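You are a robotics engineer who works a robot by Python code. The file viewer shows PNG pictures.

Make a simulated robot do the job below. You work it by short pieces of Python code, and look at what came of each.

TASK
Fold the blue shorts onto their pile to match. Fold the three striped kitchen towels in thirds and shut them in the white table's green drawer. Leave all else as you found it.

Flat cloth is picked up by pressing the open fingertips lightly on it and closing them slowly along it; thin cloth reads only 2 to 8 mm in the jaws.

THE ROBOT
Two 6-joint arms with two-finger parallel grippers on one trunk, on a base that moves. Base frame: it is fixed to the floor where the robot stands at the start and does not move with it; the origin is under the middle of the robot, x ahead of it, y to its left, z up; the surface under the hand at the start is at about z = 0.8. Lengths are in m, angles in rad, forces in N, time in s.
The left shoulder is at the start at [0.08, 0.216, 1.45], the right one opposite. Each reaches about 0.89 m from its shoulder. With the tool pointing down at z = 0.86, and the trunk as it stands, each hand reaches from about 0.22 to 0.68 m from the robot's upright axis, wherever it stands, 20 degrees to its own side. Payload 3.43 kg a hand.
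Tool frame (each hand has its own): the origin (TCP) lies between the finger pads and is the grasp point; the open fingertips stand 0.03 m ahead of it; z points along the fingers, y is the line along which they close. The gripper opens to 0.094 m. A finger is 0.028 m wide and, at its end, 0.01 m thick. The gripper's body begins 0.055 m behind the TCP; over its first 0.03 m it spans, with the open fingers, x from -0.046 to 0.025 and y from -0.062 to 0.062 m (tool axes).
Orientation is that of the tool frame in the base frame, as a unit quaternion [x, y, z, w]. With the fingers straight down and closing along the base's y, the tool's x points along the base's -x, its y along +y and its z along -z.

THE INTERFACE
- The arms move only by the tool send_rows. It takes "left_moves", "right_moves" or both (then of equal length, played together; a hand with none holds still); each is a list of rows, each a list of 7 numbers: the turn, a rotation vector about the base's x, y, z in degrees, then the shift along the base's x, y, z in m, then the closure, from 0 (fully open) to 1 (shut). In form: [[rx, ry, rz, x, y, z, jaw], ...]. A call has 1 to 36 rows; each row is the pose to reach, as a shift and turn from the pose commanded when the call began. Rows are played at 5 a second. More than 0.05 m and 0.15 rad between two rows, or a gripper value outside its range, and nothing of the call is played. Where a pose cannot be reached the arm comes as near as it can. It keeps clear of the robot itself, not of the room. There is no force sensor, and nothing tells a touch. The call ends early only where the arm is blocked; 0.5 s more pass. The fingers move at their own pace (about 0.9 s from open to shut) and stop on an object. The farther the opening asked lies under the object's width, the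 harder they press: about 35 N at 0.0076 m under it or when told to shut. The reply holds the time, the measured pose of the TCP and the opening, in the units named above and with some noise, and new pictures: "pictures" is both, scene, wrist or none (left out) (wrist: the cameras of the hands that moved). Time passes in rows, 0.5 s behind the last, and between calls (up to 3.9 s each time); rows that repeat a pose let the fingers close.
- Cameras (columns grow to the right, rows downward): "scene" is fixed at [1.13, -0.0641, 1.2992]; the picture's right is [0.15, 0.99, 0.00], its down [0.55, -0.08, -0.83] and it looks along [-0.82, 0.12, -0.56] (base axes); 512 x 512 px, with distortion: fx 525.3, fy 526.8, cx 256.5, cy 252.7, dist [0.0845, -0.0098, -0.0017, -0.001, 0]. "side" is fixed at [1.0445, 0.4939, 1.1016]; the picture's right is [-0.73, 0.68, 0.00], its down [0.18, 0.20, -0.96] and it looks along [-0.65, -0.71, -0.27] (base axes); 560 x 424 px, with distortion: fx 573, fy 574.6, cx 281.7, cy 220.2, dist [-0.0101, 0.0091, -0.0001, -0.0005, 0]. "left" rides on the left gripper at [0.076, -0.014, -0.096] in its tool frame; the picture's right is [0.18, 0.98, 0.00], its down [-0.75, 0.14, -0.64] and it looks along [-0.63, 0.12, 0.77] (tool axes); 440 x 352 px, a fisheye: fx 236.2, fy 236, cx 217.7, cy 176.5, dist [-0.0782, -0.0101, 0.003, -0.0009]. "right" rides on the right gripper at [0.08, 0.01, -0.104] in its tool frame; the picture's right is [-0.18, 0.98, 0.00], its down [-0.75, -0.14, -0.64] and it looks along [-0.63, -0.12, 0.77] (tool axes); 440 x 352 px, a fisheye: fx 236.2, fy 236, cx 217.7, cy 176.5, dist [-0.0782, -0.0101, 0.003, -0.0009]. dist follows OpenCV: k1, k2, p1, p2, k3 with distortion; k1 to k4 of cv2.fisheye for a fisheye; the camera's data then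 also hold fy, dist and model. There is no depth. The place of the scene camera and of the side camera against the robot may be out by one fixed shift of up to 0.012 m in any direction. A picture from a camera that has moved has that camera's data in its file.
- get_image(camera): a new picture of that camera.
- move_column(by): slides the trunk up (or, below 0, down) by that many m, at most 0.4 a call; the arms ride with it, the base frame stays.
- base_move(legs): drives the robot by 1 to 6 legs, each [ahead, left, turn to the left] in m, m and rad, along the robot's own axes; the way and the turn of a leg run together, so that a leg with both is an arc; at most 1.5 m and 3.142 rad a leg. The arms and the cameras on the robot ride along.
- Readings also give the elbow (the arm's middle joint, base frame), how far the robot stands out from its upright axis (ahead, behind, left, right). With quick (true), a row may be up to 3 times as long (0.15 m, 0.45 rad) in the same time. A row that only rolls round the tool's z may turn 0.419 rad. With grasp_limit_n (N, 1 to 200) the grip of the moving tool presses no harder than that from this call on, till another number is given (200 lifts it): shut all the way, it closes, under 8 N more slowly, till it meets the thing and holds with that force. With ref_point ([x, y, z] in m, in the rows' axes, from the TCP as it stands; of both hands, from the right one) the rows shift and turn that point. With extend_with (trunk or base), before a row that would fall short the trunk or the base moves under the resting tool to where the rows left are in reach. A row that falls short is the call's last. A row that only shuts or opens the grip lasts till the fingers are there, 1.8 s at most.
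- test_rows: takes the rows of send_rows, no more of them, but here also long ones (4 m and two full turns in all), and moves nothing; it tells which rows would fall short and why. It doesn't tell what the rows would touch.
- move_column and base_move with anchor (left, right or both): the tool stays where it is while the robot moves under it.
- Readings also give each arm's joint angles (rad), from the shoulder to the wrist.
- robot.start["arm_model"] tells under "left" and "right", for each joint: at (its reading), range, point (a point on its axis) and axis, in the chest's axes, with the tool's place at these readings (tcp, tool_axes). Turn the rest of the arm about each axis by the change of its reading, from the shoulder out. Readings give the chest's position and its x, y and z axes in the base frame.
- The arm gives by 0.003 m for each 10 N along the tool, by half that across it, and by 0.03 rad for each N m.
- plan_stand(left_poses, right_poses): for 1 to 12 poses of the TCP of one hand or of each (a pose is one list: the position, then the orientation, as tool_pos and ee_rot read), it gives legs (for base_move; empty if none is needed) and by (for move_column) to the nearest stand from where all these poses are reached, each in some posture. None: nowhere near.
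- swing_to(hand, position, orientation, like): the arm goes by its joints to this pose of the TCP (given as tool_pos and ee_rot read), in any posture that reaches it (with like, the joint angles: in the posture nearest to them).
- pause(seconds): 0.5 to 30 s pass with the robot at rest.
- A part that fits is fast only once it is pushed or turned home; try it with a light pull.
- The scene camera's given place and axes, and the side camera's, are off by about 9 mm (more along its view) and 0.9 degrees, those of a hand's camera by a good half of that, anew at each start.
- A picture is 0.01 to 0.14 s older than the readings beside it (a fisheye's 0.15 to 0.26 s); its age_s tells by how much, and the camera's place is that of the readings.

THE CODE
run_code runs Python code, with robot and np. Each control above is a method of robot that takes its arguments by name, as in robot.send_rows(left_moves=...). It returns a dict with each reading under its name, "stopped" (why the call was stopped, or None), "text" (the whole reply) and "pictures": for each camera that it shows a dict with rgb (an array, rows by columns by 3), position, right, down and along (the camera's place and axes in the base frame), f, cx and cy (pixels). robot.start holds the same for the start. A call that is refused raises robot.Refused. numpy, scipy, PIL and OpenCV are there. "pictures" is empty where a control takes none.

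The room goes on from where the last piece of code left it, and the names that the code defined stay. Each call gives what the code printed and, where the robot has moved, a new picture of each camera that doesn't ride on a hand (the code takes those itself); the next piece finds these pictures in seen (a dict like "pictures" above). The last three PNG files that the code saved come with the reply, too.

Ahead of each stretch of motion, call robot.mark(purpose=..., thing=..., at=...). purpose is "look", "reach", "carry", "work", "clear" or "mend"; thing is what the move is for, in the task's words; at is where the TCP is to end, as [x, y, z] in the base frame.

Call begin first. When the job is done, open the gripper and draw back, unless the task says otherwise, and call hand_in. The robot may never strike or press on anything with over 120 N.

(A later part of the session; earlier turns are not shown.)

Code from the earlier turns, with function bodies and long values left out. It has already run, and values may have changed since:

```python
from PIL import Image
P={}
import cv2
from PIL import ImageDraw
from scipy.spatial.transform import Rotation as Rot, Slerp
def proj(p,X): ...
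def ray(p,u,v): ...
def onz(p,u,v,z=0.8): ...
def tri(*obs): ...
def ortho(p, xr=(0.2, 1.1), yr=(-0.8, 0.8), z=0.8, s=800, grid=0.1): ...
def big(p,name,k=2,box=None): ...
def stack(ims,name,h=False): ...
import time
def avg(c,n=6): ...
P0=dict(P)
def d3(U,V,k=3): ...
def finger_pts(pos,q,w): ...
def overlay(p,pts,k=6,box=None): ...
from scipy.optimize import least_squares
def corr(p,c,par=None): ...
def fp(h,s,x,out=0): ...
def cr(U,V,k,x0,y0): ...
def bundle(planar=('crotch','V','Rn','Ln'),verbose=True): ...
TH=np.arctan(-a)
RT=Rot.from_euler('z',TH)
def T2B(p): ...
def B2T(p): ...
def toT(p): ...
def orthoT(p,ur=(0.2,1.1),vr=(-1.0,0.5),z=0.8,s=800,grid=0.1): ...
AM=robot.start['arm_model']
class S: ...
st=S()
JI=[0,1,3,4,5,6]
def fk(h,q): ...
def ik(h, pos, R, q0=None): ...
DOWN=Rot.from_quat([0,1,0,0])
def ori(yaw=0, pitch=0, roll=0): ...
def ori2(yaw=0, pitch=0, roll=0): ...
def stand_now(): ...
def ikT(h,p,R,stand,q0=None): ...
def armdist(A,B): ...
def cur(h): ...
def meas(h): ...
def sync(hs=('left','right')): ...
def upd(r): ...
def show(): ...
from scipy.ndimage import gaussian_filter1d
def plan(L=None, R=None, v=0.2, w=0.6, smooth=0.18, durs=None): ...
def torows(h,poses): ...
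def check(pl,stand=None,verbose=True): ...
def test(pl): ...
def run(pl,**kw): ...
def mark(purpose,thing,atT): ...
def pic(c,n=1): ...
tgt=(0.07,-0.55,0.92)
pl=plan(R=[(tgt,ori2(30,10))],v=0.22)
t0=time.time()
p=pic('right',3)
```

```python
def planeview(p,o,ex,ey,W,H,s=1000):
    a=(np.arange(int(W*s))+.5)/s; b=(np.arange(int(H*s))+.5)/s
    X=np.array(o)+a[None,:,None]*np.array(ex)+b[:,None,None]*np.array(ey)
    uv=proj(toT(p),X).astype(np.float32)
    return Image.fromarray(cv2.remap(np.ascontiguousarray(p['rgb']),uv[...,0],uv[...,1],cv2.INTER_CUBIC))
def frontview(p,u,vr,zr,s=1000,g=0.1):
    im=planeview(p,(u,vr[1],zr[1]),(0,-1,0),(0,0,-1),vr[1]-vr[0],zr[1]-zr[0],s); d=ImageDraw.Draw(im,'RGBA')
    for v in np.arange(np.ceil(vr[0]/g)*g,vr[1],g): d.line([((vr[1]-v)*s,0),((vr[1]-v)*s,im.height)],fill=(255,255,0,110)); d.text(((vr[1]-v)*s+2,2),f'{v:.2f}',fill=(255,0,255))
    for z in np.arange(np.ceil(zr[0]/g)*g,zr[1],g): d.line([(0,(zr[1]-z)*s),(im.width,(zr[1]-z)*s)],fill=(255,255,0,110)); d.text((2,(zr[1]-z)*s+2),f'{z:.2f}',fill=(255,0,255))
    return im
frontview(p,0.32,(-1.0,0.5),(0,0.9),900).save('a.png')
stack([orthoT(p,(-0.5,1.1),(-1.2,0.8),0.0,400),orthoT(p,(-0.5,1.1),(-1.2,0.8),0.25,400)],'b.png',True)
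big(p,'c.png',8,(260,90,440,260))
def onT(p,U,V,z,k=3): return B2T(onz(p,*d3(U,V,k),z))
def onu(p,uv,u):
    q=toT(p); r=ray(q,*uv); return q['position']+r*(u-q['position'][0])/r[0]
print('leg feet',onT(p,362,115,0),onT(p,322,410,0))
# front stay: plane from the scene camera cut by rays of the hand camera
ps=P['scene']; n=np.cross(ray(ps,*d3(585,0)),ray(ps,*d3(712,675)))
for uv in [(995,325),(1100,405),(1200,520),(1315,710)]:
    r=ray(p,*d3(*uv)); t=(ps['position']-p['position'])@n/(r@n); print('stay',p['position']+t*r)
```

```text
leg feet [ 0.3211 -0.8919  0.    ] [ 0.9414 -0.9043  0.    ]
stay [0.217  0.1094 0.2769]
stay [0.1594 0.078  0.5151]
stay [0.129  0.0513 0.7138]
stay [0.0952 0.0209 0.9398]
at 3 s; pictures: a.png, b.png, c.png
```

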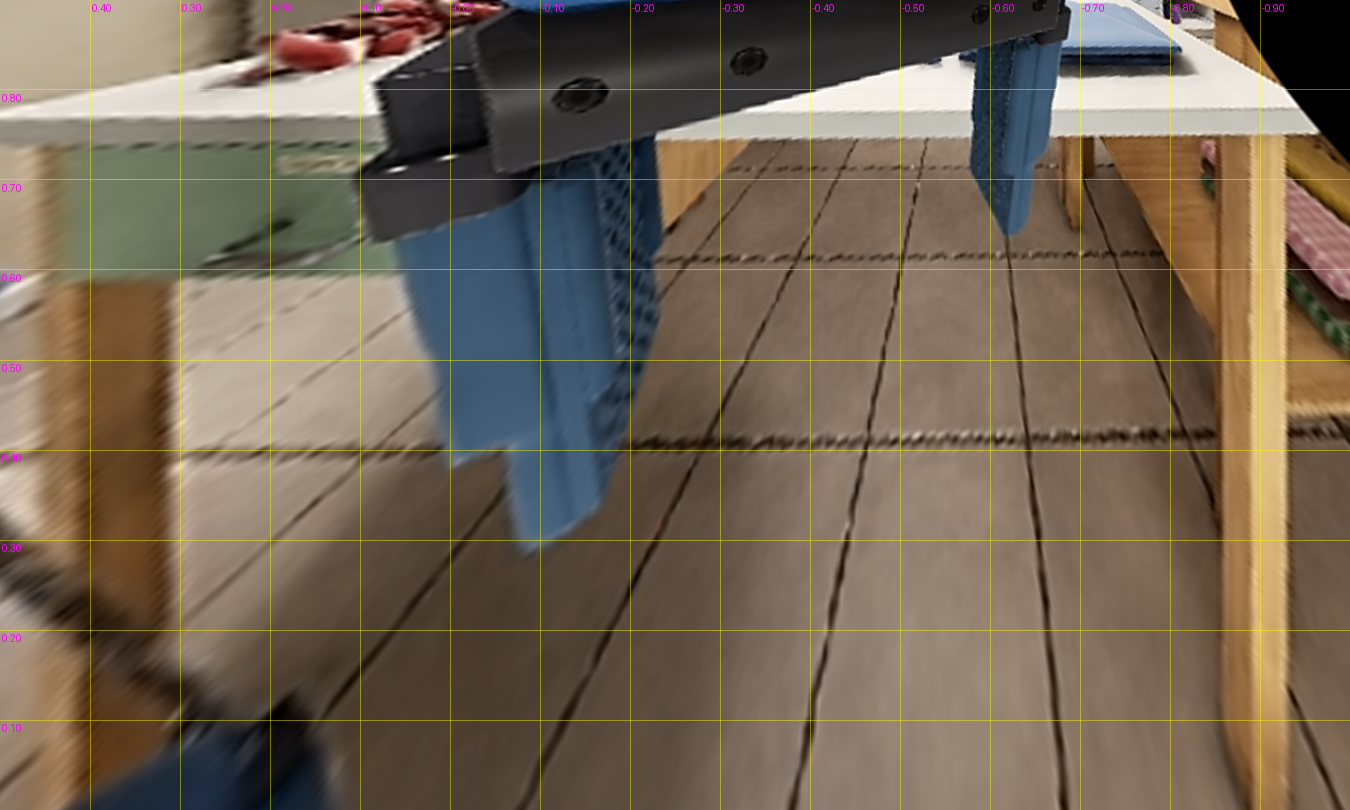

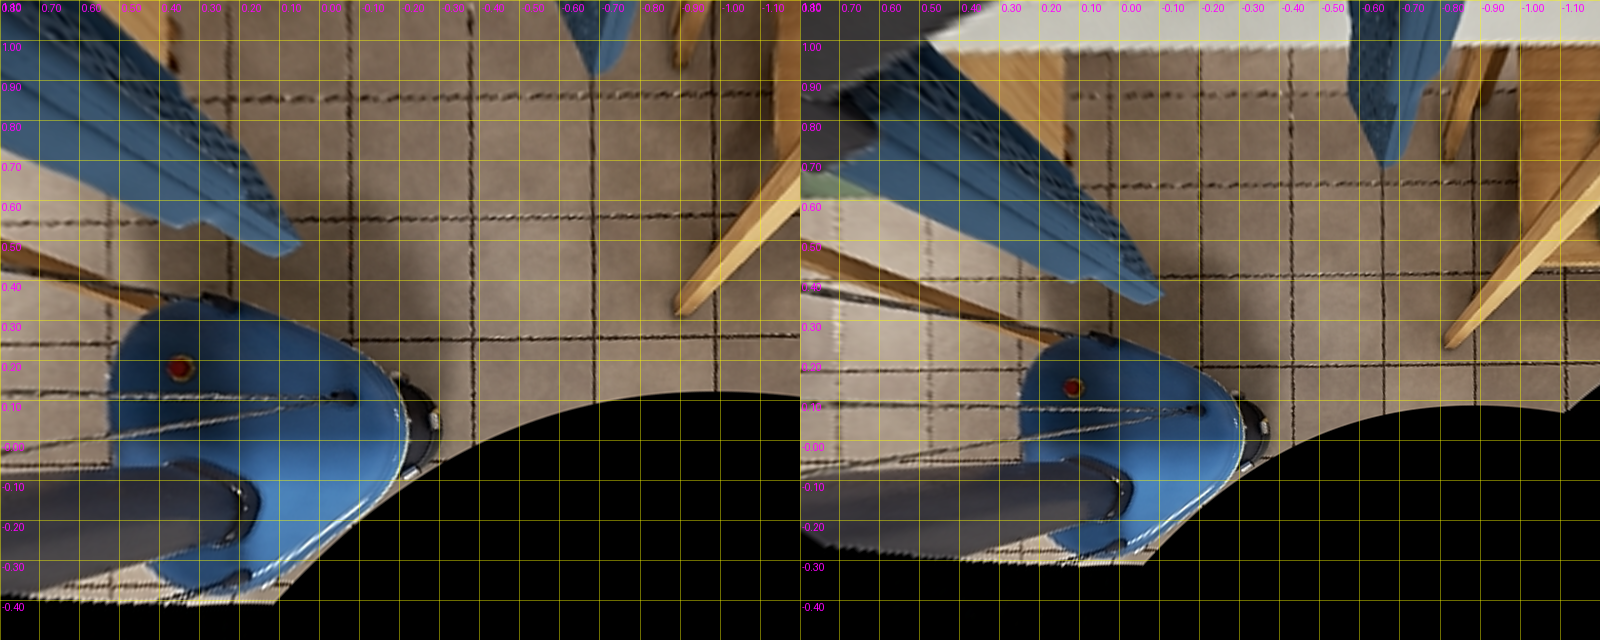

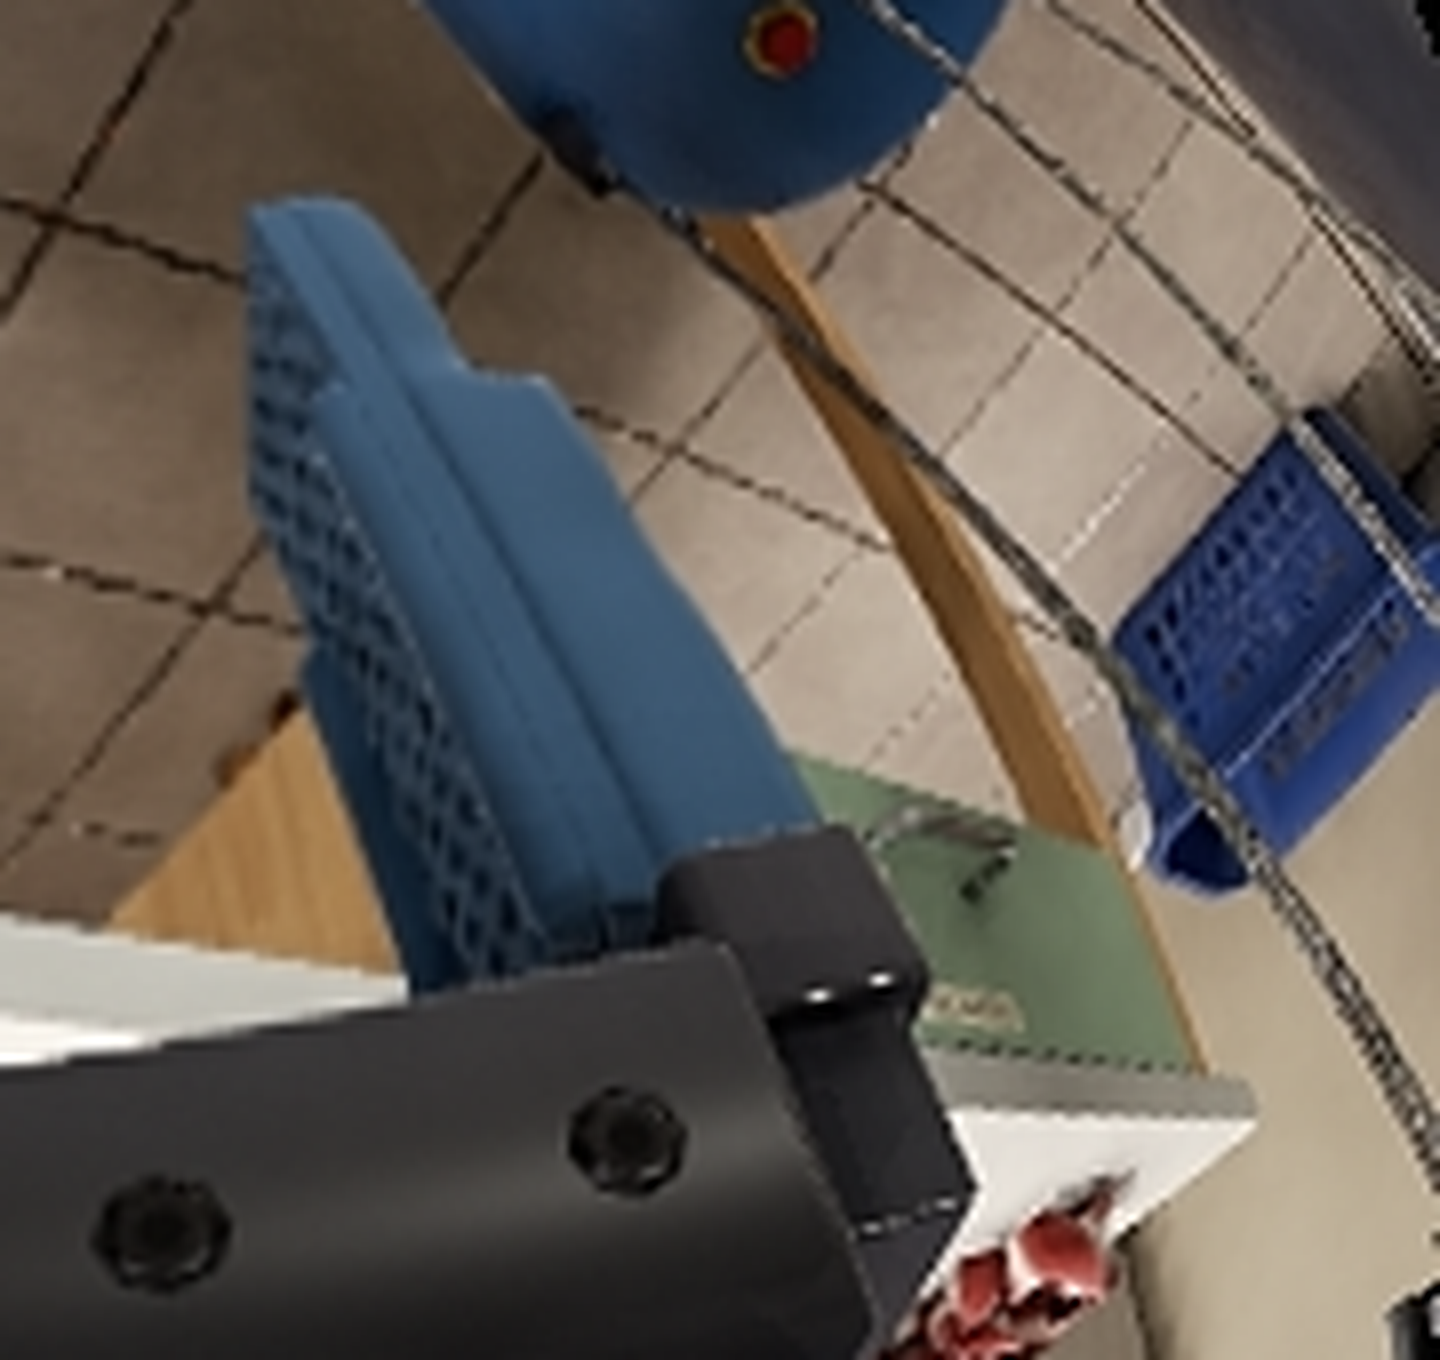

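```python
vc=-0.223
def quick(h,p,R,stand):
    return ikT(h,p,R,stand)
res=[]
for phi in (-23,-30,-40,-50):
  for v0 in (0,0.05,0.1,0.15):
    for zc in (1.35,1.30):
      for pit in (0,15):
        sd=(0.09,v0,phi,zc)
        ql,el,A=quick('left',(0.815,-0.075,0.83),ori(0,pit),sd); qr,er,B=quick('right',(0.425,0.04,0.83),ori(0,0),sd)
        print(phi,v0,zc,pit,'%.3f %.3f d %.3f'%(el,er,armdist(A,B)),np.round(ql,2),np.round(qr,2))
```

```text
-23 0 1.35 0 0.007 0.000 d 0.189 [-0.    0.99  0.    0.22  0.   -1.19  0.4 ] [-1.06  0.23  0.    1.54  0.   -1.78  0.66]
-23 0 1.35 15 0.000 0.000 d 0.079 [-0.04  0.67  0.    0.82 -0.12 -1.26  0.46] [-1.06  0.23  0.    1.54  0.   -1.78  0.66]
-23 0 1.3 0 0.000 0.000 d 0.114 [-0.    0.88  0.    0.6   0.   -1.48  0.4 ] [-1.06  0.26  0.    1.67  0.   -1.93  0.66]
-23 0 1.3 15 0.000 0.000 d 0.047 [-0.04  0.65  0.    1.02 -0.11 -1.43  0.44] [-1.06  0.26  0.    1.67  0.   -1.93  0.66]
-23 0.05 1.35 0 0.021 0.000 d 0.190 [-0.07  1.    0.    0.22  0.   -1.15  0.48] [-0.97  0.15  0.    1.65  0.   -1.8   0.57]
-23 0.05 1.35 15 0.000 0.000 d 0.122 [-0.12  0.81  0.    0.57 -0.14 -1.15  0.56] [-0.97  0.15  0.    1.65  0.   -1.8   0.57]
-23 0.05 1.3 0 0.005 0.000 d 0.171 [-0.07  1.07  0.    0.22  0.   -1.27  0.48] [-0.97  0.18  0.    1.77  0.   -1.95  0.57]
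-23 0.05 1.3 15 0.000 0.000 d 0.078 [-0.12  0.75  0.    0.84 -0.13 -1.36  0.53] [-0.97  0.18  0.    1.77  0.   -1.95  0.57]
-23 0.1 1.35 0 0.037 0.000 d 0.193 [-0.14  1.01  0.    0.22  0.   -1.11  0.54] [-0.86  0.09  0.    1.73  0.   -1.82  0.46]
-23 0.1 1.35 15 0.010 0.000 d 0.176 [-0.18  0.98  0.    0.22 -0.17 -0.96  0.66] [-0.86  0.09  0.    1.73  0.   -1.82  0.46]
-23 0.1 1.3 0 0.022 0.000 d 0.177 [-0.14  1.08  0.    0.22  0.   -1.22  0.54] [-0.86  0.12  0.    1.86  0.   -1.97  0.46]
-23 0.1 1.3 15 0.000 0.000 d 0.120 [-0.19  0.9   0.    0.54 -0.15 -1.23  0.62] [-0.86  0.12  0.    1.86  0.   -1.97  0.46]
-23 0.15 1.35 0 0.056 0.000 d 0.197 [-0.2   1.02  0.    0.22  0.   -1.06  0.6 ] [-0.73  0.03  0.    1.8   0.   -1.83  0.33]
-23 0.15 1.35 15 0.031 0.000 d 0.179 [-0.25  0.99  0.    0.22 -0.18 -0.91  0.73] [-0.73  0.03  0.    1.8   0.   -1.83  0.33]
-23 0.15 1.3 0 0.040 0.000 d 0.184 [-0.2   1.09  0.    0.22  0.   -1.17  0.6 ] [-0.73  0.06  0.    1.92  0.   -1.99  0.33]
-23 0.15 1.3 15 0.014 0.000 d 0.167 [-0.25  1.06  0.    0.22 -0.18 -1.03  0.72] [-0.73  0.06  0.    1.92  0.   -1.99  0.33]
-30 0 1.35 0 0.000 0.000 d 0.135 [ 0.14  0.79  0.    0.62  0.   -1.41  0.38] [-1.14  0.29  0.    1.46  0.   -1.75  0.62]
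-30 0 1.35 15 0.000 0.000 d 0.057 [ 0.1   0.56  0.    1.01 -0.11 -1.34  0.43] [-1.14  0.29  0.    1.46  0.   -1.75  0.62]
-30 0 1.3 0 0.000 0.000 d 0.086 [ 0.14  0.74  0.    0.87  0.   -1.61  0.38] [-1.14  0.31  0.    1.59  0.   -1.9   0.62]
-30 0 1.3 15 0.000 0.000 d 0.036 [ 0.1   0.56  0.    1.18 -0.11 -1.5   0.42] [-1.14  0.31  0.    1.59  0.   -1.9   0.62]
-30 0.05 1.35 0 0.003 0.000 d 0.196 [ 0.06  0.99  0.    0.22  0.   -1.2   0.46] [-1.05  0.22  0.    1.57  0.   -1.78  0.53]
-30 0.05 1.35 15 0.000 0.000 d 0.087 [ 0.02  0.66  0.    0.85 -0.13 -1.28  0.53] [-1.05  0.22  0.    1.57  0.   -1.78  0.53]
-30 0.05 1.3 0 0.000 0.000 d 0.117 [ 0.06  0.85  0.    0.67  0.   -1.52  0.46] [-1.05  0.24  0.    1.69  0.   -1.93  0.53]
-30 0.05 1.3 15 0.000 0.000 d 0.065 [ 0.02  0.64  0.    1.04 -0.13 -1.45  0.5 ] [-1.05  0.24  0.    1.69  0.   -1.93  0.53]
-30 0.1 1.35 0 0.019 0.000 d 0.198 [-0.01  1.    0.    0.22  0.   -1.15  0.53] [-0.94  0.15  0.    1.65  0.   -1.8   0.42]
-30 0.1 1.35 15 0.000 0.000 d 0.131 [-0.05  0.8   0.    0.58 -0.15 -1.17  0.62] [-0.94  0.15  0.    1.65  0.   -1.8   0.42]
-30 0.1 1.3 0 0.003 0.000 d 0.181 [-0.01  1.07  0.    0.22  0.   -1.28  0.53] [-0.94  0.18  0.    1.78  0.   -1.96  0.42]
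-30 0.1 1.3 15 0.000 0.000 d 0.094 [-0.05  0.74  0.    0.85 -0.14 -1.37  0.59] [-0.94  0.18  0.    1.78  0.   -1.96  0.42]
-30 0.15 1.35 0 0.037 0.000 d 0.202 [-0.07  1.01  0.    0.22  0.   -1.11  0.6 ] [-0.83  0.1   0.    1.71  0.   -1.82  0.3 ]
-30 0.15 1.35 15 0.011 0.000 d 0.185 [-0.12  0.98  0.    0.22 -0.18 -0.96  0.73] [-0.83  0.1   0.    1.71  0.   -1.82  0.3 ]
-30 0.15 1.3 0 0.022 0.000 d 0.188 [-0.07  1.08  0.    0.22  0.   -1.22  0.6 ] [-0.83  0.13  0.    1.84  0.   -1.97  0.3 ]
-30 0.15 1.3 15 0.000 0.000 d 0.136 [-0.12  0.91  0.    0.52 -0.17 -1.23  0.68] [-0.83  0.13  0.    1.84  0.   -1.97  0.3 ]
-40 0 1.35 0 0.000 0.000 d 0.098 [ 0.35  0.62  0.    0.93 -0.   -1.55  0.35] [-1.25  0.37  0.    1.34  0.   -1.71  0.56]
-40 0 1.35 15 0.000 0.000 d 0.041 [ 0.32  0.44  0.    1.21 -0.1  -1.41  0.38] [-1.25  0.37  0.    1.34  0.   -1.71  0.56]
-40 0 1.3 0 0.000 0.000 d 0.063 [ 0.35  0.61  0.    1.1  -0.   -1.72  0.35] [-1.25  0.39  0.    1.48  0.   -1.86  0.56]
-40 0 1.3 15 0.000 0.000 d 0.022 [ 0.32  0.45  0.    1.35 -0.1  -1.56  0.37] [-1.25  0.39  0.    1.48  0.   -1.86  0.56]
-40 0.05 1.35 0 0.000 0.000 d 0.123 [ 0.27  0.71  0.    0.78 -0.   -1.48  0.43] [-1.16  0.3   0.    1.45  0.   -1.75  0.46]
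-40 0.05 1.35 15 0.000 0.000 d 0.063 [ 0.23  0.51  0.    1.09 -0.12 -1.38  0.48] [-1.16  0.3   0.    1.45  0.   -1.75  0.46]
-40 0.05 1.3 0 0.000 0.000 d 0.087 [ 0.27  0.68  0.    0.98 -0.   -1.66  0.43] [-1.16  0.32  0.    1.58  0.   -1.9   0.46]
-40 0.05 1.3 15 0.000 0.000 d 0.052 [ 0.23  0.51  0.    1.25 -0.12 -1.53  0.46] [-1.16  0.32  0.    1.58  0.   -1.9   0.46]
-40 0.1 1.35 0 0.000 0.000 d 0.166 [ 0.2   0.85  0.    0.5   0.   -1.35  0.5 ] [-1.06  0.24  0.    1.53  0.   -1.77  0.36]
-40 0.1 1.35 15 0.000 0.000 d 0.092 [ 0.15  0.61  0.    0.94 -0.14 -1.32  0.57] [-1.06  0.24  0.    1.53  0.   -1.77  0.36]
-40 0.1 1.3 0 0.000 0.000 d 0.116 [ 0.2   0.78  0.    0.8   0.   -1.58  0.5 ] [-1.06  0.26  0.    1.66  0.   -1.92  0.36]
-40 0.1 1.3 15 0.000 0.000 d 0.079 [ 0.15  0.6   0.    1.11 -0.14 -1.48  0.55] [-1.06  0.26  0.    1.66  0.   -1.92  0.36]
-40 0.15 1.35 0 0.012 0.000 d 0.209 [ 0.13  1.    0.    0.22  0.   -1.17  0.57] [-0.95  0.2   0.    1.59  0.   -1.79  0.25]
-40 0.15 1.35 15 0.000 0.000 d 0.130 [ 0.08  0.74  0.    0.7  -0.16 -1.23  0.66] [-0.95  0.2   0.    1.59  0.   -1.79  0.25]
-40 0.15 1.3 0 0.000 0.000 d 0.163 [ 0.13  0.96  0.    0.46  0.   -1.41  0.57] [-0.95  0.22  0.    1.72  0.   -1.94  0.25]
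-40 0.15 1.3 15 0.000 0.000 d 0.106 [ 0.08  0.7   0.    0.92 -0.15 -1.41  0.63] [-0.95  0.22  0.    1.72  0.   -1.94  0.25]
-50 0 1.35 0 0.000 0.000 d 0.082 [ 0.58  0.52  0.    1.11 -0.   -1.63  0.29] [-1.36  0.44  0.    1.23  0.   -1.67  0.49]
-50 0 1.35 15 0.000 0.000 d 0.028 [ 0.55  0.35  0.    1.35 -0.08 -1.45  0.32] [-1.36  0.44  0.    1.23  0.   -1.67  0.49]
-50 0 1.3 0 0.000 0.000 d 0.055 [ 0.58  0.52  0.    1.26 -0.   -1.78  0.29] [-1.36  0.45  0.    1.37  0.   -1.83  0.49]
-50 0 1.3 15 0.000 0.000 d 0.011 [ 0.55  0.37  0.    1.48 -0.08 -1.6   0.31] [-1.36  0.45  0.    1.37  0.   -1.83  0.49]
-50 0.05 1.35 0 0.000 0.000 d 0.095 [ 0.49  0.58  0.    1.01 -0.   -1.59  0.38] [-1.27  0.38  0.    1.34  0.   -1.71  0.4 ]
-50 0.05 1.35 15 0.000 0.000 d 0.046 [ 0.45  0.41  0.    1.26 -0.11 -1.43  0.42] [-1.27  0.38  0.    1.34  0.   -1.71  0.4 ]
-50 0.05 1.3 0 0.000 0.000 d 0.067 [ 0.49  0.58  0.    1.17 -0.   -1.75  0.38] [-1.27  0.39  0.    1.47  0.   -1.86  0.4 ]
-50 0.05 1.3 15 0.000 0.000 d 0.033 [ 0.45  0.42  0.    1.4  -0.11 -1.58  0.4 ] [-1.27  0.39  0.    1.47  0.   -1.86  0.4 ]
-50 0.1 1.35 0 0.000 0.000 d 0.121 [ 0.41  0.66  0.    0.86 -0.   -1.52  0.46] [-1.17  0.33  0.    1.41  0.   -1.74  0.3 ]
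-50 0.1 1.35 15 0.000 0.000 d 0.071 [ 0.37  0.48  0.    1.14 -0.13 -1.4   0.51] [-1.17  0.33  0.    1.41  0.   -1.74  0.3 ]
-50 0.1 1.3 0 0.000 0.000 d 0.092 [ 0.41  0.65  0.    1.04 -0.   -1.69  0.46] [-1.17  0.34  0.    1.54  0.   -1.89  0.3 ]
-50 0.1 1.3 15 0.000 0.000 d 0.065 [ 0.37  0.49  0.    1.29 -0.13 -1.55  0.49] [-1.17  0.34  0.    1.54  0.   -1.89  0.3 ]
-50 0.15 1.35 0 0.000 0.000 d 0.159 [ 0.34  0.79  0.    0.62 -0.   -1.41  0.54] [-1.07  0.29  0.    1.46  0.   -1.75  0.2 ]
-50 0.15 1.35 15 0.000 0.000 d 0.100 [ 0.29  0.58  0.    0.98 -0.15 -1.35  0.6 ] [-1.07  0.29  0.    1.46  0.   -1.75  0.2 ]
-50 0.15 1.3 0 0.000 0.000 d 0.122 [ 0.34  0.74  0.    0.87 -0.   -1.61  0.54] [-1.07  0.31  0.    1.59  0.   -1.9   0.2 ]
-50 0.15 1.3 15 0.000 0.000 d 0.091 [ 0.29  0.57  0.    1.15 -0.14 -1.51  0.58] [-1.07  0.31  0.    1.59  0.   -1.9   0.2 ]
at 3 s; pictures: none, as the robot has not moved
```

```python
def rv(a,t):
    a=np.asarray(a,float);a=a/np.linalg.norm(a); K=np.array([[0,-a[2],a[1]],[a[2],0,-a[0]],[-a[1],a[0],0]]); return np.eye(3)+np.sin(t)*K+(1-np.cos(t))*K@K
G={}
for h in('left','right'):
    m=AM[h]; pt=np.array(m['point']); sh=pt[1]; e=pt[3]-sh; f=pt[5]-pt[3]
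    G[h]=dict(sh=sh,L1=np.linalg.norm(e),L2=np.linalg.norm(f),az=np.arctan2((pt[5]-sh)[1],(pt[5]-sh)[0]),a1=np.arctan2(e[2],np.hypot(*e[:2])),a2=np.arctan2(f[2],np.hypot(*f[:2])),
      lo=np.array(m['range'])[:,0],hi=np.array(m['range'])[:,1],ax=np.array(m['axis']),at=np.array(m['at']),Rt=np.array(m['tool_axes']).T)
def wrap(a): return (a+np.pi)%(2*np.pi)-np.pi
def sp1(w,u,v):
    u=u-w*(w@u);v=v-w*(w@v); return np.arctan2(w@np.cross(u,v),u@v)
def ika(h,pos,R,q0):
    g=G[h]; W=pos-0.205*R[:,2]; d=W-g['sh']; r=np.hypot(d[0],d[1]); D=np.linalg.norm(d); L1,L2=g['L1'],g['L2']
    err=max(0,D-(L1+L2-.002)); Dc=min(D,L1+L2-.002); Dc=max(Dc,abs(L1-L2)+.01)
    el=np.arctan2(d[2],r); a1=el-np.arccos((L1**2+Dc**2-L2**2)/(2*L1*Dc)); a2=el+np.arccos((L2**2+Dc**2-L1**2)/(2*L2*Dc))
    az=np.arctan2(d[1],d[0]); ax=g['ax']; at=g['at']
    d1=wrap(az-g['az'])*np.sign(ax[0][2]); d2=a1-g['a1']; d4=(a2-a1)-(g['a2']-g['a1'])
    R3=rv(ax[0],d1)@rv(ax[1],d2)@rv(ax[3],d4); M=R3.T@R@g['Rt'].T
    w5,w6,w7=[a/np.linalg.norm(a) for a in ax[4:7]]; t=M@w7
    c=np.clip(w5@t,-1,1); sols=[]
    ph=np.arctan2(w5@np.cross(w6,w7),w5@w7)
    for s in(1,-1):
        d6=ph+s*np.arccos(c); d5=sp1(w5,rv(w6,d6)@w7,t); N=(rv(w5,d5)@rv(w6,d6)).T@M; d7=sp1(w7,w6,N@w6)
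        q=at+np.array([d1,d2,0,d4,d5,d6,d7]); q[4:]=wrap(q[4:]); sols.append(q)
    q=min(sols,key=lambda q:np.abs(q-q0)[4:].sum())
    viol=np.maximum(0,np.maximum(g['lo']+.02-q,q-g['hi']+.02)); viol[2]=0
    E=g['sh']+L1*np.array([np.cos(a1)*np.cos(az),np.cos(a1)*np.sin(az),np.sin(a1)])
    return q,err+0.2*viol.sum(),np.array([g['sh'],E,W,pos])
def ikT(h,p,R,stand,q0=None):
    q0=G[h]['at'] if q0 is None else q0
    Rs=rv([0,0,1],np.radians(stand[2])); o=np.array([stand[0],stand[1],stand[3]])
    q,e,pts=ika(h,Rs.T@(np.array(p)-o),Rs.T@R.as_matrix(),q0); return q,e,pts@Rs.T+o
for h in('left','right'): print(ikT(h,*meas(h),stand_now())[:2],st.r[h+'_joint angles'])
uF,uN=0.815,0.42; dF,dN=0.148,0.25
def fold1(s,k=0.7,rollmax=45,pF=20,pN=20,x0=.1):
    # s 0..1
    th=np.pi*s; roll=rollmax*min(1,s/0.6); a=min(1,s/0.3)
    return ((uF,vc+dF*np.cos(th),0.83+k*dF*np.sin(th)),ori(0,pF*a,roll)),((uN,vc+dN*np.cos(th),0.83+k*dN*np.sin(th)),ori(0,pN*a,roll))
def ev(sd,ss,**kw):
    o=[]
    for s in ss:
        l,r=fold1(s,**kw); ql,el,A=ikT('left',*l,sd); qr,er,B=ikT('right',*r,sd); o.append((el,er,armdist(A,B)))
    return np.array(o)
ss=np.linspace(0,1,11)
for phi in(-25,-35,-45):
  for v0 in (0.1,0.05,0,-0.1,-0.2,-0.3,-0.4):
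    o=ev((0.09,v0,phi,1.35),ss)
    print(phi,v0,' '.join(('%.2f'%d if max(a,b)<1e-4 else ('  L ' if a>b else '  R ')) for a,b,d in o))
```

```text
(array([ 0.207 ,  0.3039,  0.    ,  1.6787,  0.    , -1.9829, -0.2091]), np.float64(0.0)) [0.209, 0.295, 0.0, 1.693, 0.0, -1.988, -0.209]
(array([ 1.0196, -0.0343,  0.    ,  1.8328,  0.1735, -1.8583, -1.8978]), np.float64(0.0)) [1.026, -0.038, 0.0, 1.838, 0.173, -1.861, -1.906]
-25 0.1   L    L    L    L    L    L    L    L    L    L    L 
-25 0.05   L    L    L    L    L    L    L    L    L    L    L 
-25 0   L  0.12 0.14 0.17   L    L    L    L    L    L    L 
-25 -0.1 0.11 0.07 0.08 0.09 0.13   L    L    L    L    L    L 
-25 -0.2 0.11 0.07 0.03 0.05 0.07 0.11 0.19   L    L    L    L 
-25 -0.3   R  0.09 0.06 0.02 0.03 0.05 0.10 0.17 0.24   L    L 
-25 -0.4   R    R  0.07 0.06 0.01 0.03 0.05 0.10 0.16 0.22 0.28
-35 0.1   L  0.17 0.19   L    L    L    L    L    L    L    L 
-35 0.05 0.15 0.13 0.15 0.17   L    L    L    L    L    L    L 
-35 0 0.12 0.10 0.12 0.14 0.18   L    L    L    L    L    L 
-35 -0.1 0.09 0.05 0.07 0.08 0.11 0.16   L    L    L    L    L 
-35 -0.2 0.11 0.08 0.03 0.04 0.05 0.09 0.14 0.21   L    L    L 
-35 -0.3   R  0.09 0.08 0.04 0.03 0.04 0.08 0.14 0.20 0.26   L 
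-35 -0.4   R    R    R  0.08 0.03 0.02 0.03 0.08 0.14 0.19 0.24
-45 0.1 0.15 0.14 0.16 0.18   L    L    L    L    L    L    L 
-45 0.05 0.11 0.11 0.13 0.14 0.19   L    L    L    L    L    L 
-45 0 0.09 0.08 0.10 0.11 0.15 0.21   L    L    L    L    L 
-45 -0.1 0.09 0.05 0.05 0.06 0.08 0.12 0.19   L    L    L    L 
-45 -0.2   R  0.09 0.05 0.03 0.04 0.06 0.11 0.17 0.24   L    L 
-45 -0.3   R    R  0.10 0.06 0.03 0.03 0.05 0.11 0.17 0.22 0.27
-45 -0.4   R    R    R  0.11 0.06 0.02 0.03 0.06 0.11 0.17 0.22
at 3 s; pictures: none, as the robot has not moved
```

```python
def leg_to(u,v,phi,frm=None):
    s=stand_now() if frm is None else frm; a=np.radians(s[2]); d=rv([0,0,1],-a)[:2,:2]@np.array([u-s[0],v-s[1]]); t=np.radians(phi-s[2])
    V=np.eye(2) if abs(t)<1e-6 else np.array([[np.sin(t),-(1-np.cos(t))],[1-np.cos(t),np.sin(t)]])/t
    return [*map(float,np.linalg.solve(V,d)),float(t)]
def goto(*stands,**kw):
    legs=[];f=None
    for s in stands: legs.append(leg_to(*s,frm=f)); f=s
    r=robot.base_move(legs=legs,**kw); upd(r); sync(); print(legs, r['stopped']); show(); return r
def column(z,**kw):
    r=robot.move_column(by=float(z-st.r['chest position'][2]),**kw); upd(r); sync(); show()
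mark('reach','blue shorts',(0.815,-0.05,0.88))
r=goto((0.08,0.08,-45)); print(r['text'])
column(1.35)
p=pic('left',2); big(p,'l.png',3)
```

```text
[[0.02450126986348323, 0.11275819218251067, -0.3859127510328691]] None
t 4.8 stopped None stand [  0.0822   0.0779 -45.6925   1.4493]
left T [ 0.6633 -0.0727  1.004 ] err [0. 0. 0.] rot err 0.0 w 0.0939 q [ 0.21  0.3   0.    1.69  0.   -1.99 -0.21]
right T [-0.0636 -0.4573  0.9191] err [0. 0. 0.] rot err 0.0 w 0.0939 q [ 1.02 -0.04  0.    1.84  0.17 -1.86 -1.9 ]
clock: 4.8
left_tool_pos: [0.639, 0.1923, 1.004]
left_ee_rot: [0.194, 0.981, 0.001, 0.0]
left_width: 0.0939
left_joint angles: [0.209, 0.295, 0.0, 1.693, 0.0, -1.99, -0.209]
left_elbow: [0.34, 0.248, 1.113]
right_tool_pos: [0.1202, -0.4458, 0.9191]
right_ee_rot: [-0.263, 0.961, 0.023, 0.086]
right_width: 0.0939
right_joint angles: [1.025, -0.037, 0.0, 1.836, 0.171, -1.859, -1.904]
right_elbow: [0.041, -0.149, 1.086]
trunk travel left (down, up): [-0.781, 0.059]
robot x, y, heading: [0.0452, 0.1038, -0.396]
stands out: [0.56, 0.38, 0.37, 0.57]
chest position: [0.0438, 0.1027, 1.4493]
chest axes: [[0.9247, -0.3806, 0.0004], [0.3806, 0.9247, 0.0018], [-0.0011, -0.0016, 1.0]]
t 6.5 stopped None stand [  0.0825   0.0781 -45.578    1.3498]
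left T [ 0.6653 -0.0712  0.9047] err [0. 0. 0.] rot err 0.0 w 0.0939 q [ 0.21  0.3   0.    1.7   0.   -1.99 -0.21]
right T [-0.0616 -0.4568  0.821 ] err [0. 0. 0.] rot err 0.0 w 0.0939 q [ 1.02 -0.04  0.    1.84  0.17 -1.86 -1.9 ]
at 7 s; pictures: scene, side, l.png
```

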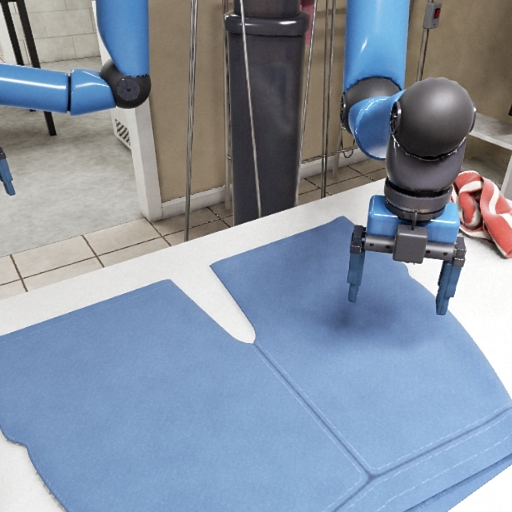

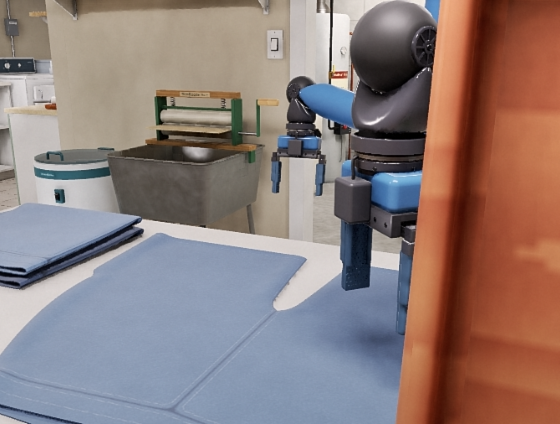

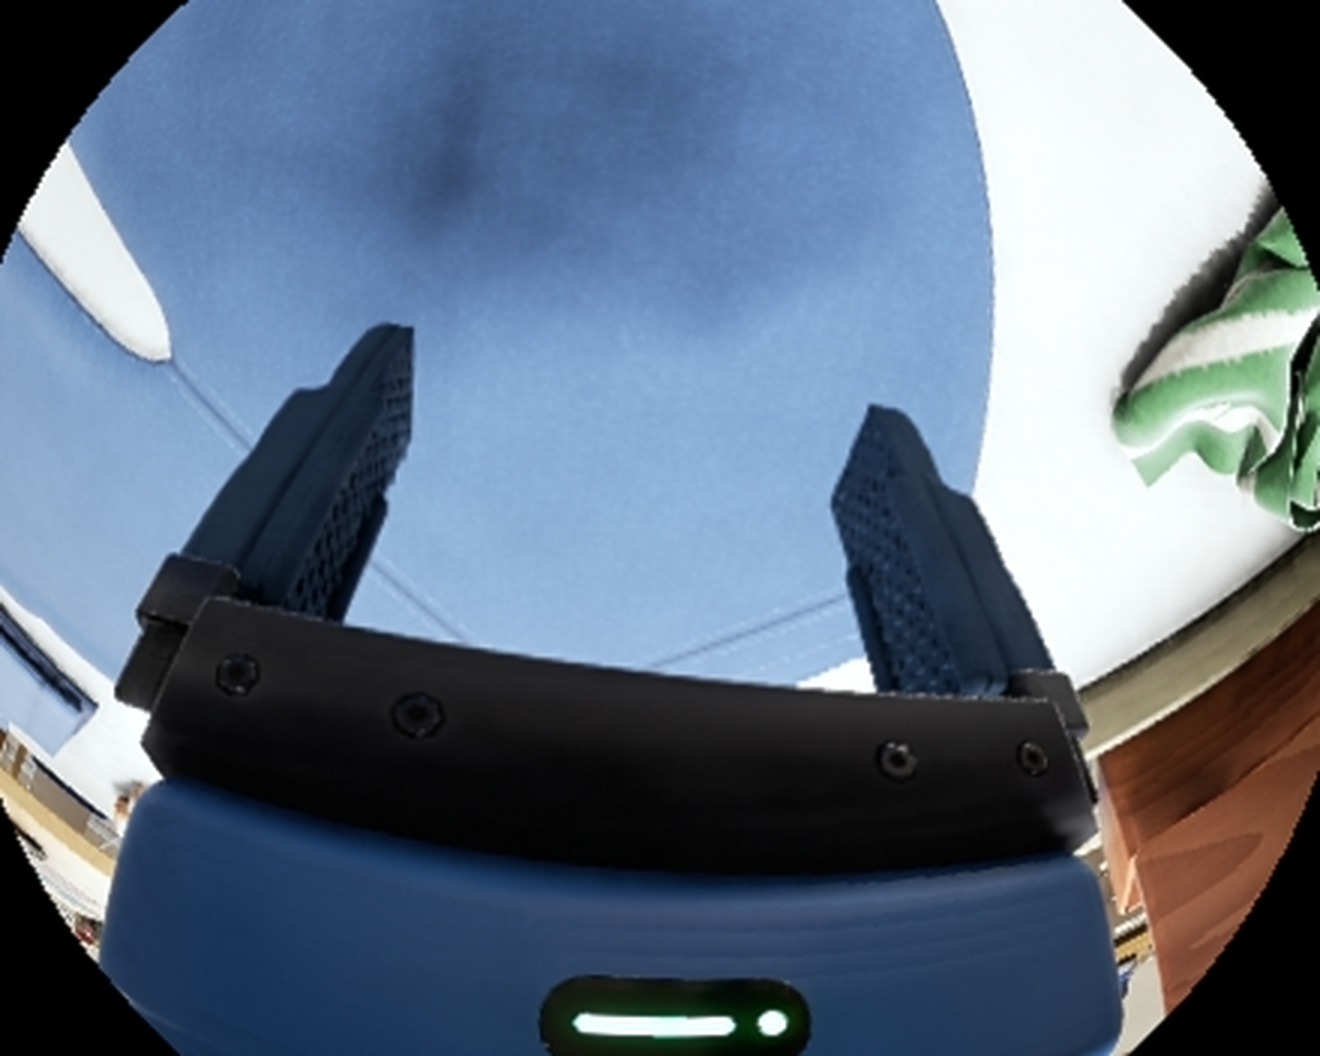

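```python
ps=pic('scene',2)
stack([orthoT(P['left'],(0.35,1.0),(-0.35,0.35),.803,1000,.05),orthoT(corr(P0['scene'],'scene'),(0.35,1.0),(-0.35,0.35),.803,1000,.05)],'a.png',True)
print('crotch',onT(P['left'],170,358,.803))
fl=finger_pts(st.r['left_tool_pos'],st.r['left_ee_rot'],.094)
overlay(ps,fl,6,(320,230,480,340)).save('b.png')
J=1-0.052/0.094
pl=plan(L=[((0.70,-0.07,0.91),ori(-35),0.1),((0.78,-0.06,0.89),ori(-20),.3),((0.81,-0.052,0.865),ori(-15),J)],
        R=[((0.16,-0.36,0.89),ori(0,10),0.1),((0.38,-0.12,0.89),ori(-3,5),0.3),((0.418,0.055,0.865),ori(-4),J)],v=0.22)
check(pl);r=test(pl)
```

```text
crotch [ 0.5699 -0.2211  0.803 ]
rows 20 ik err [0.0007 0.    ] at [0 0] arm dist 0.090 at 19 elbow z 0.986 dq 0.18 
  end q {'left': array([ 0.39,  0.63,  0.  ,  1.02, -0.  , -1.66,  0.15]), 'right': array([-1.2 ,  0.34,  0.  ,  1.5 ,  0.  , -1.84,  0.47])}
right hand would fall short: row 17, 18, 19, 20 (row 17: the arm would meet the robot's body; short by 0.035 m and 0.017 rad; no clear posture reaches the last pose from here; it does with the base -0.071 m ahead and 0.071 to the left; with extend_with the robot looks for a place from which the rows are in reach)
at 7 s; pictures: scene, side, a.png, b.png
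```

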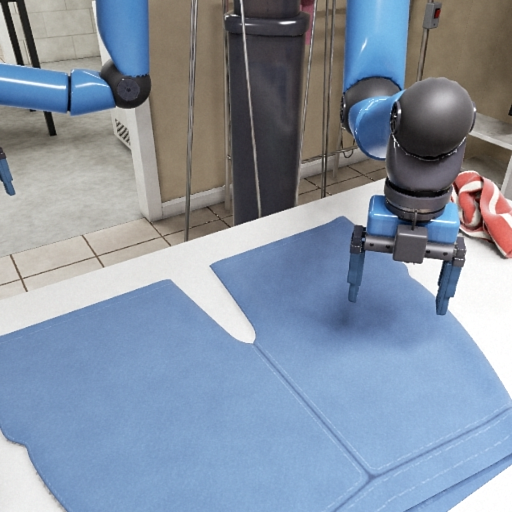

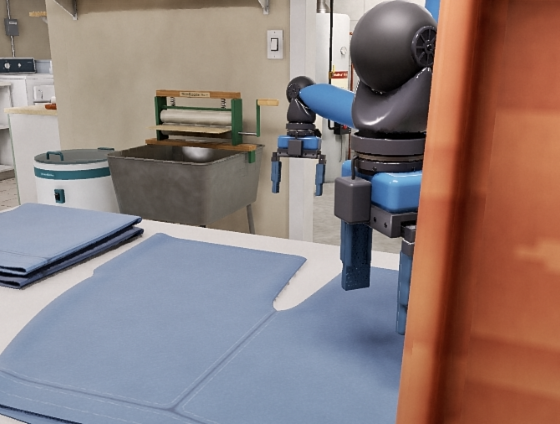

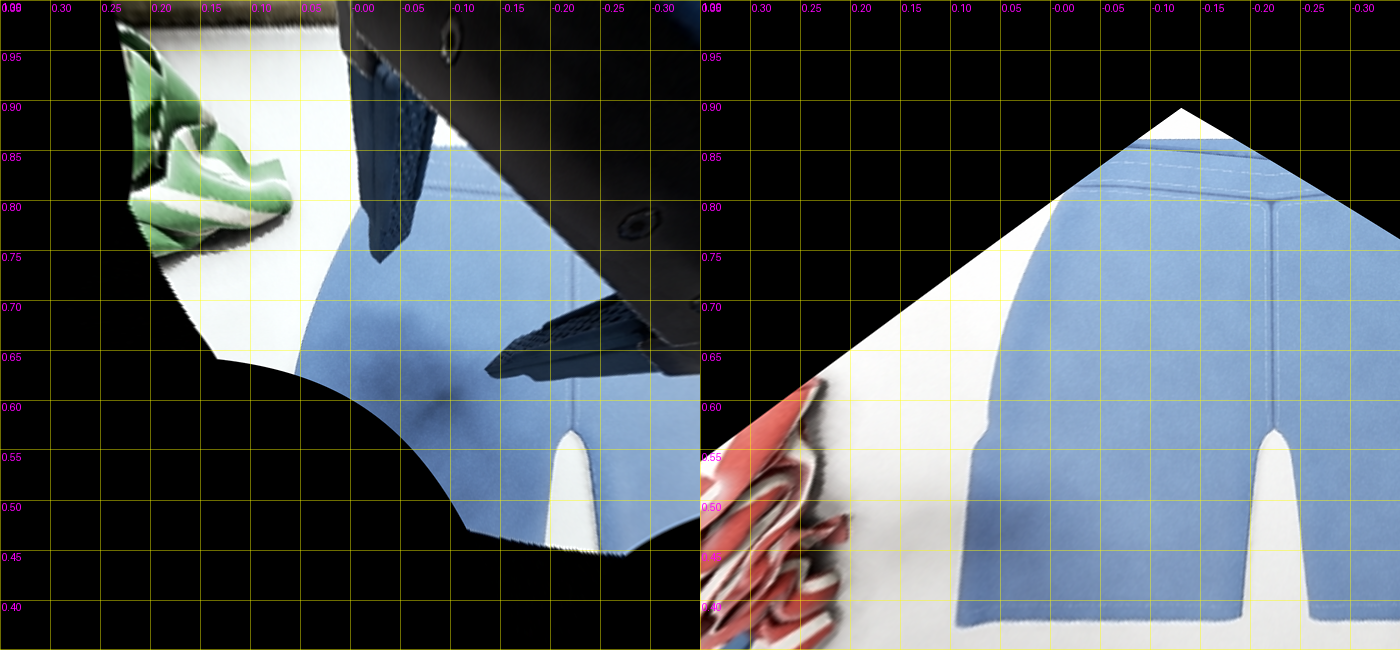

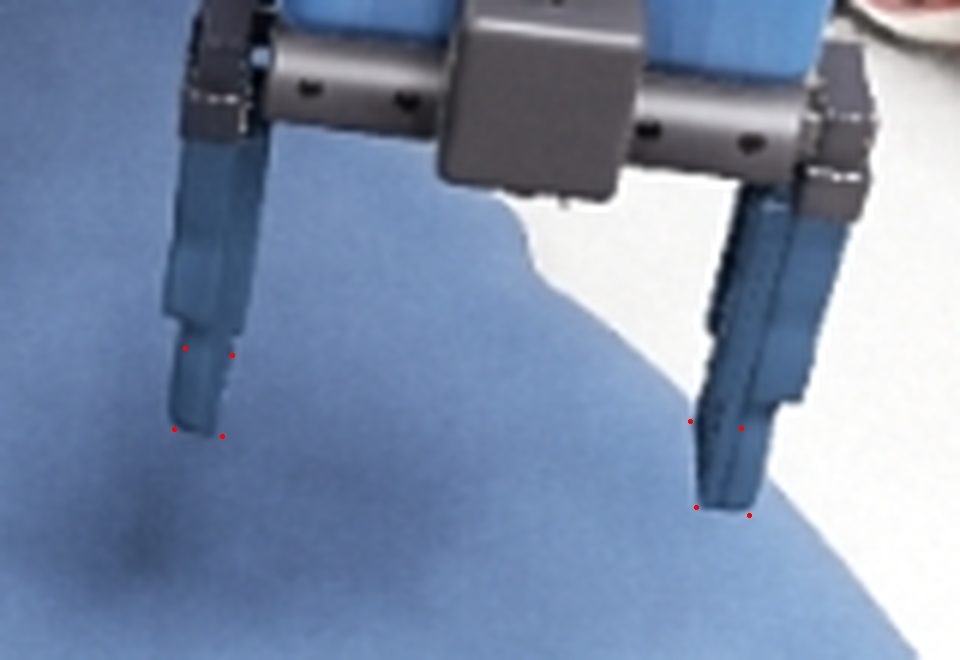

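```python
def remap_pose(p,R,sd):
    s0=stand_now(); Rd=Rot.from_euler('z',s0[2]-sd[2],degrees=True)
    return Rd.apply(np.array(p)-[sd[0],sd[1],sd[3]])+[s0[0],s0[1],s0[3]], Rd*R
def tst(Ls,Rs,sd=None):
    sd=stand_now() if sd is None else sd; kw={}
    if Ls: kw['left_moves']=torows('left',[(*remap_pose(a[0],a[1],sd),a[2] if len(a)>2 else .45) for a in Ls])
    if Rs: kw['right_moves']=torows('right',[(*remap_pose(a[0],a[1],sd),a[2] if len(a)>2 else .45) for a in Rs])
    return robot.test_rows(**kw)['text']
sd=stand_now()
print([round(armdist(ikT('left',*a[:2],sd)[2],ikT('right',*b[:2],sd)[2]),3) for a,b in zip(pl['left'],pl['right'])])
for zc in(1.35,1.38,1.40):
  for uf in (0.81,0.83):
    for pn in (0,15,30):
        sd=stand_now(); sd[3]=zc
        l=((uf,-0.052,0.83),ori(-15)); rr=((0.412,0.058,0.83),ori(-4,pn)); r0=((0.38,-0.2,0.88),ori(-4,pn))
        a=ikT('left',*l,sd); b=ikT('right',*rr,sd)
        print(zc,uf,pn,'q4 %.2f e %.3f d %.3f'%(a[0][3],a[1],armdist(a[2],b[2])),tst([l,l],[r0,rr],sd)[:130])
```

```text
[np.float64(0.431), np.float64(0.431), np.float64(0.431), np.float64(0.431), np.float64(0.431), np.float64(0.431), np.float64(0.431), np.float64(0.431), np.float64(0.431), np.float64(0.418), np.float64(0.377), np.float64(0.336), np.float64(0.296), np.float64(0.255), np.float64(0.214), np.float64(0.173), np.float64(0.136), np.float64(0.107), np.float64(0.094), np.float64(0.09)]
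1.35 0.81 0 q4 0.89 e 0.000 d 0.116 right hand would fall short: row 2 (row 2: the arm would meet the robot's body; short by 0.106 m and 0.0 rad; no clear posture rea
1.35 0.81 15 q4 0.89 e 0.000 d 0.162 right hand would fall short: row 2 (row 2: the arm would meet the robot's body; short by 0.117 m and 0.0 rad; no clear posture rea
1.35 0.81 30 q4 0.89 e 0.000 d 0.213 right hand would fall short: row 1, 2 (row 1: the arm would meet the robot's body; short by 0.368 m and 0.297 rad; no clear postur
1.35 0.83 0 q4 0.72 e 0.000 d 0.144 right hand would fall short: row 2 (row 2: the arm would meet the robot's body; short by 0.106 m and 0.0 rad; no clear posture rea
1.35 0.83 15 q4 0.72 e 0.000 d 0.187 right hand would fall short: row 2 (row 2: the arm would meet the robot's body; short by 0.117 m and 0.0 rad; no clear posture rea
1.35 0.83 30 q4 0.72 e 0.000 d 0.237 right hand would fall short: row 1, 2 (row 1: the arm would meet the robot's body; short by 0.368 m and 0.297 rad; no clear postur
1.38 0.81 0 q4 0.73 e 0.000 d 0.145 right hand would fall short: row 2 (row 2: the arm would meet the robot's body; short by 0.106 m and 0.0 rad; no clear posture rea
1.38 0.81 15 q4 0.73 e 0.000 d 0.189 right hand would fall short: row 2 (row 2: the arm would meet the robot's body; short by 0.117 m and 0.0 rad; no clear posture rea
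1.38 0.81 30 q4 0.73 e 0.000 d 0.240 right hand would fall short: row 1, 2 (row 1: the arm would meet the robot's body; short by 0.372 m and 0.297 rad; no clear postur
1.38 0.83 0 q4 0.50 e 0.000 d 0.185 right hand would fall short: row 2 (row 2: the arm would meet the robot's body; short by 0.106 m and 0.0 rad; no clear posture rea
1.38 0.83 15 q4 0.50 e 0.000 d 0.226 right hand would fall short: row 2 (row 2: the arm would meet the robot's body; short by 0.117 m and 0.0 rad; no clear posture rea
1.38 0.83 30 q4 0.50 e 0.000 d 0.274 right hand would fall short: row 1, 2 (row 1: the arm would meet the robot's body; short by 0.372 m and 0.297 rad; no clear postur
1.4 0.81 0 q4 0.59 e 0.000 d 0.171 right hand would fall short: row 2 (row 2: the arm would meet the robot's body; short by 0.106 m and 0.0 rad; no clear posture rea
1.4 0.81 15 q4 0.59 e 0.000 d 0.215 right hand would fall short: row 2 (row 2: the arm would meet the robot's body; short by 0.117 m and 0.0 rad; no clear posture rea
1.4 0.81 30 q4 0.59 e 0.000 d 0.265 right hand would fall short: row 1, 2 (row 1: the arm would meet the robot's body; short by 0.374 m and 0.297 rad; no clear postur
1.4 0.83 0 q4 0.37 e 0.006 d 0.212 left hand would fall short: row 1, 2 (row 1: the arm is stretched; short by 0.004 m and 0.017 rad; the last pose is in reach with 
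1.4 0.83 15 q4 0.37 e 0.006 d 0.251 left hand would fall short: row 1, 2 (row 1: the arm is stretched; short by 0.004 m and 0.017 rad; the last pose is in reach with 
1.4 0.83 30 q4 0.37 e 0.006 d 0.299 left hand would fall short: row 1, 2 (row 1: the arm is stretched; short by 0.004 m and 0.017 rad; the last pose is in reach with
at 7 s; pictures: scene, side
```

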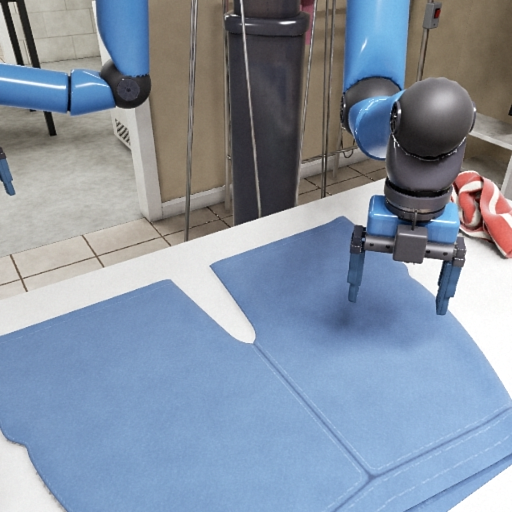

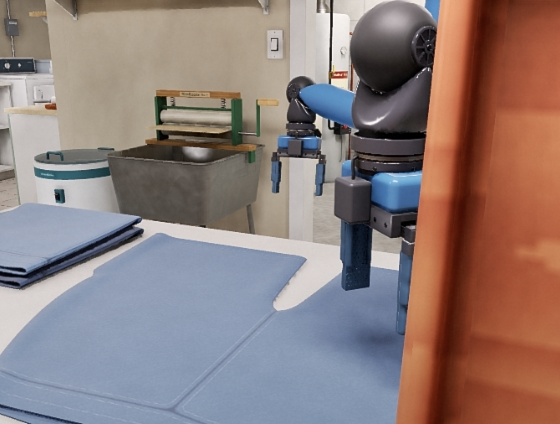

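```python
def R2T(p,R):
    s=stand_now(); Rs=Rot.from_euler('z',s[2],degrees=True); return Rs.apply(p)+[s[0],s[1],s[3]],Rs*R
import re
def ok(Ls,Rs,sd=None): return 'every row is in reach' in tst(Ls,Rs,sd)
lp=R2T(np.array([0.3,0.7,-0.45]),DOWN)
t0=time.time(); BND=[]
for dz in(-0.52,-0.36):
  for r in(0.25,0.32,0.4,0.47,0.54,0.6):
    azs=np.arange(0,1.6,0.05); pit=0 if dz<-.4 else 35
    Rs=[]
    for a in azs:
        R=ori2(np.degrees(a),pit); W=np.array([0.08+r*np.cos(a),-0.216+r*np.sin(a),dz+0.205]); Rs.append(R2T(W+0.205*R.apply([0,0,1]),R))
    t=tst([lp]*len(Rs),Rs); m=re.search(r'right hand would fall short: row (\d+)',t); k=int(m.group(1))-1 if m else len(azs)-1
    q,e,_=ikT('right',*Rs[k],stand_now()); print(dz,r,'az',round(azs[k],2),np.round(q,2),e,re.findall(r'\(row \d+: ([^;]*)',t))
print(time.time()-t0)
```

```text
-0.52 0.25 az 1.15 [-1.15 -0.29  0.    2.11  0.   -1.82 -0.  ] 0.0 ["the arm would meet the robot's body"]
-0.52 0.32 az 1.1 [-1.1  -0.09  0.    1.93  0.   -1.84 -0.  ] 0.0 ["the arm would meet the robot's body"]
-0.52 0.4 az 1.05 [-1.05  0.13  0.    1.68  0.   -1.81 -0.  ] 0.0 ["the arm would meet the robot's body"]
-0.52 0.47 az 1.05 [-1.05  0.32  0.    1.41  0.   -1.74 -0.  ] 0.0 ["the arm would meet the robot's body"]
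-0.52 0.54 az 1.05 [-1.05  0.55  0.    1.05  0.   -1.61 -0.  ] 0.0 ["the arm would meet the robot's body"]
-0.52 0.6 az 1.0 [-1.    0.86  0.    0.49  0.   -1.35 -0.  ] 0.0 ["the arm would meet the robot's body"]
-0.36 0.25 az 1.1 [-1.1  -0.08  0.    2.48  0.   -1.79 -0.  ] 0.0 ["the arm would meet the robot's body"]
-0.36 0.32 az 1.05 [-1.05  0.1   0.    2.27  0.   -1.76 -0.  ] 0.0 ["the arm would meet the robot's body"]
-0.36 0.4 az 1.05 [-1.05  0.28  0.    2.01  0.   -1.68 -0.  ] 0.0 ["the arm would meet the robot's body"]
-0.36 0.47 az 1.05 [-1.05  0.45  0.    1.75  0.   -1.58 -0.  ] 0.0 ["the arm would meet the robot's body"]
-0.36 0.54 az 1.05 [-1.05  0.63  0.    1.43  0.   -1.45 -0.  ] 0.0 ["the arm would meet the robot's body"]
-0.36 0.6 az 1.0 [-1.    0.81  0.    1.09  0.   -1.29 -0.  ] 0.0 ["the arm would meet the robot's body"]
6.30548620223999
at 7 s; pictures: scene, side
```

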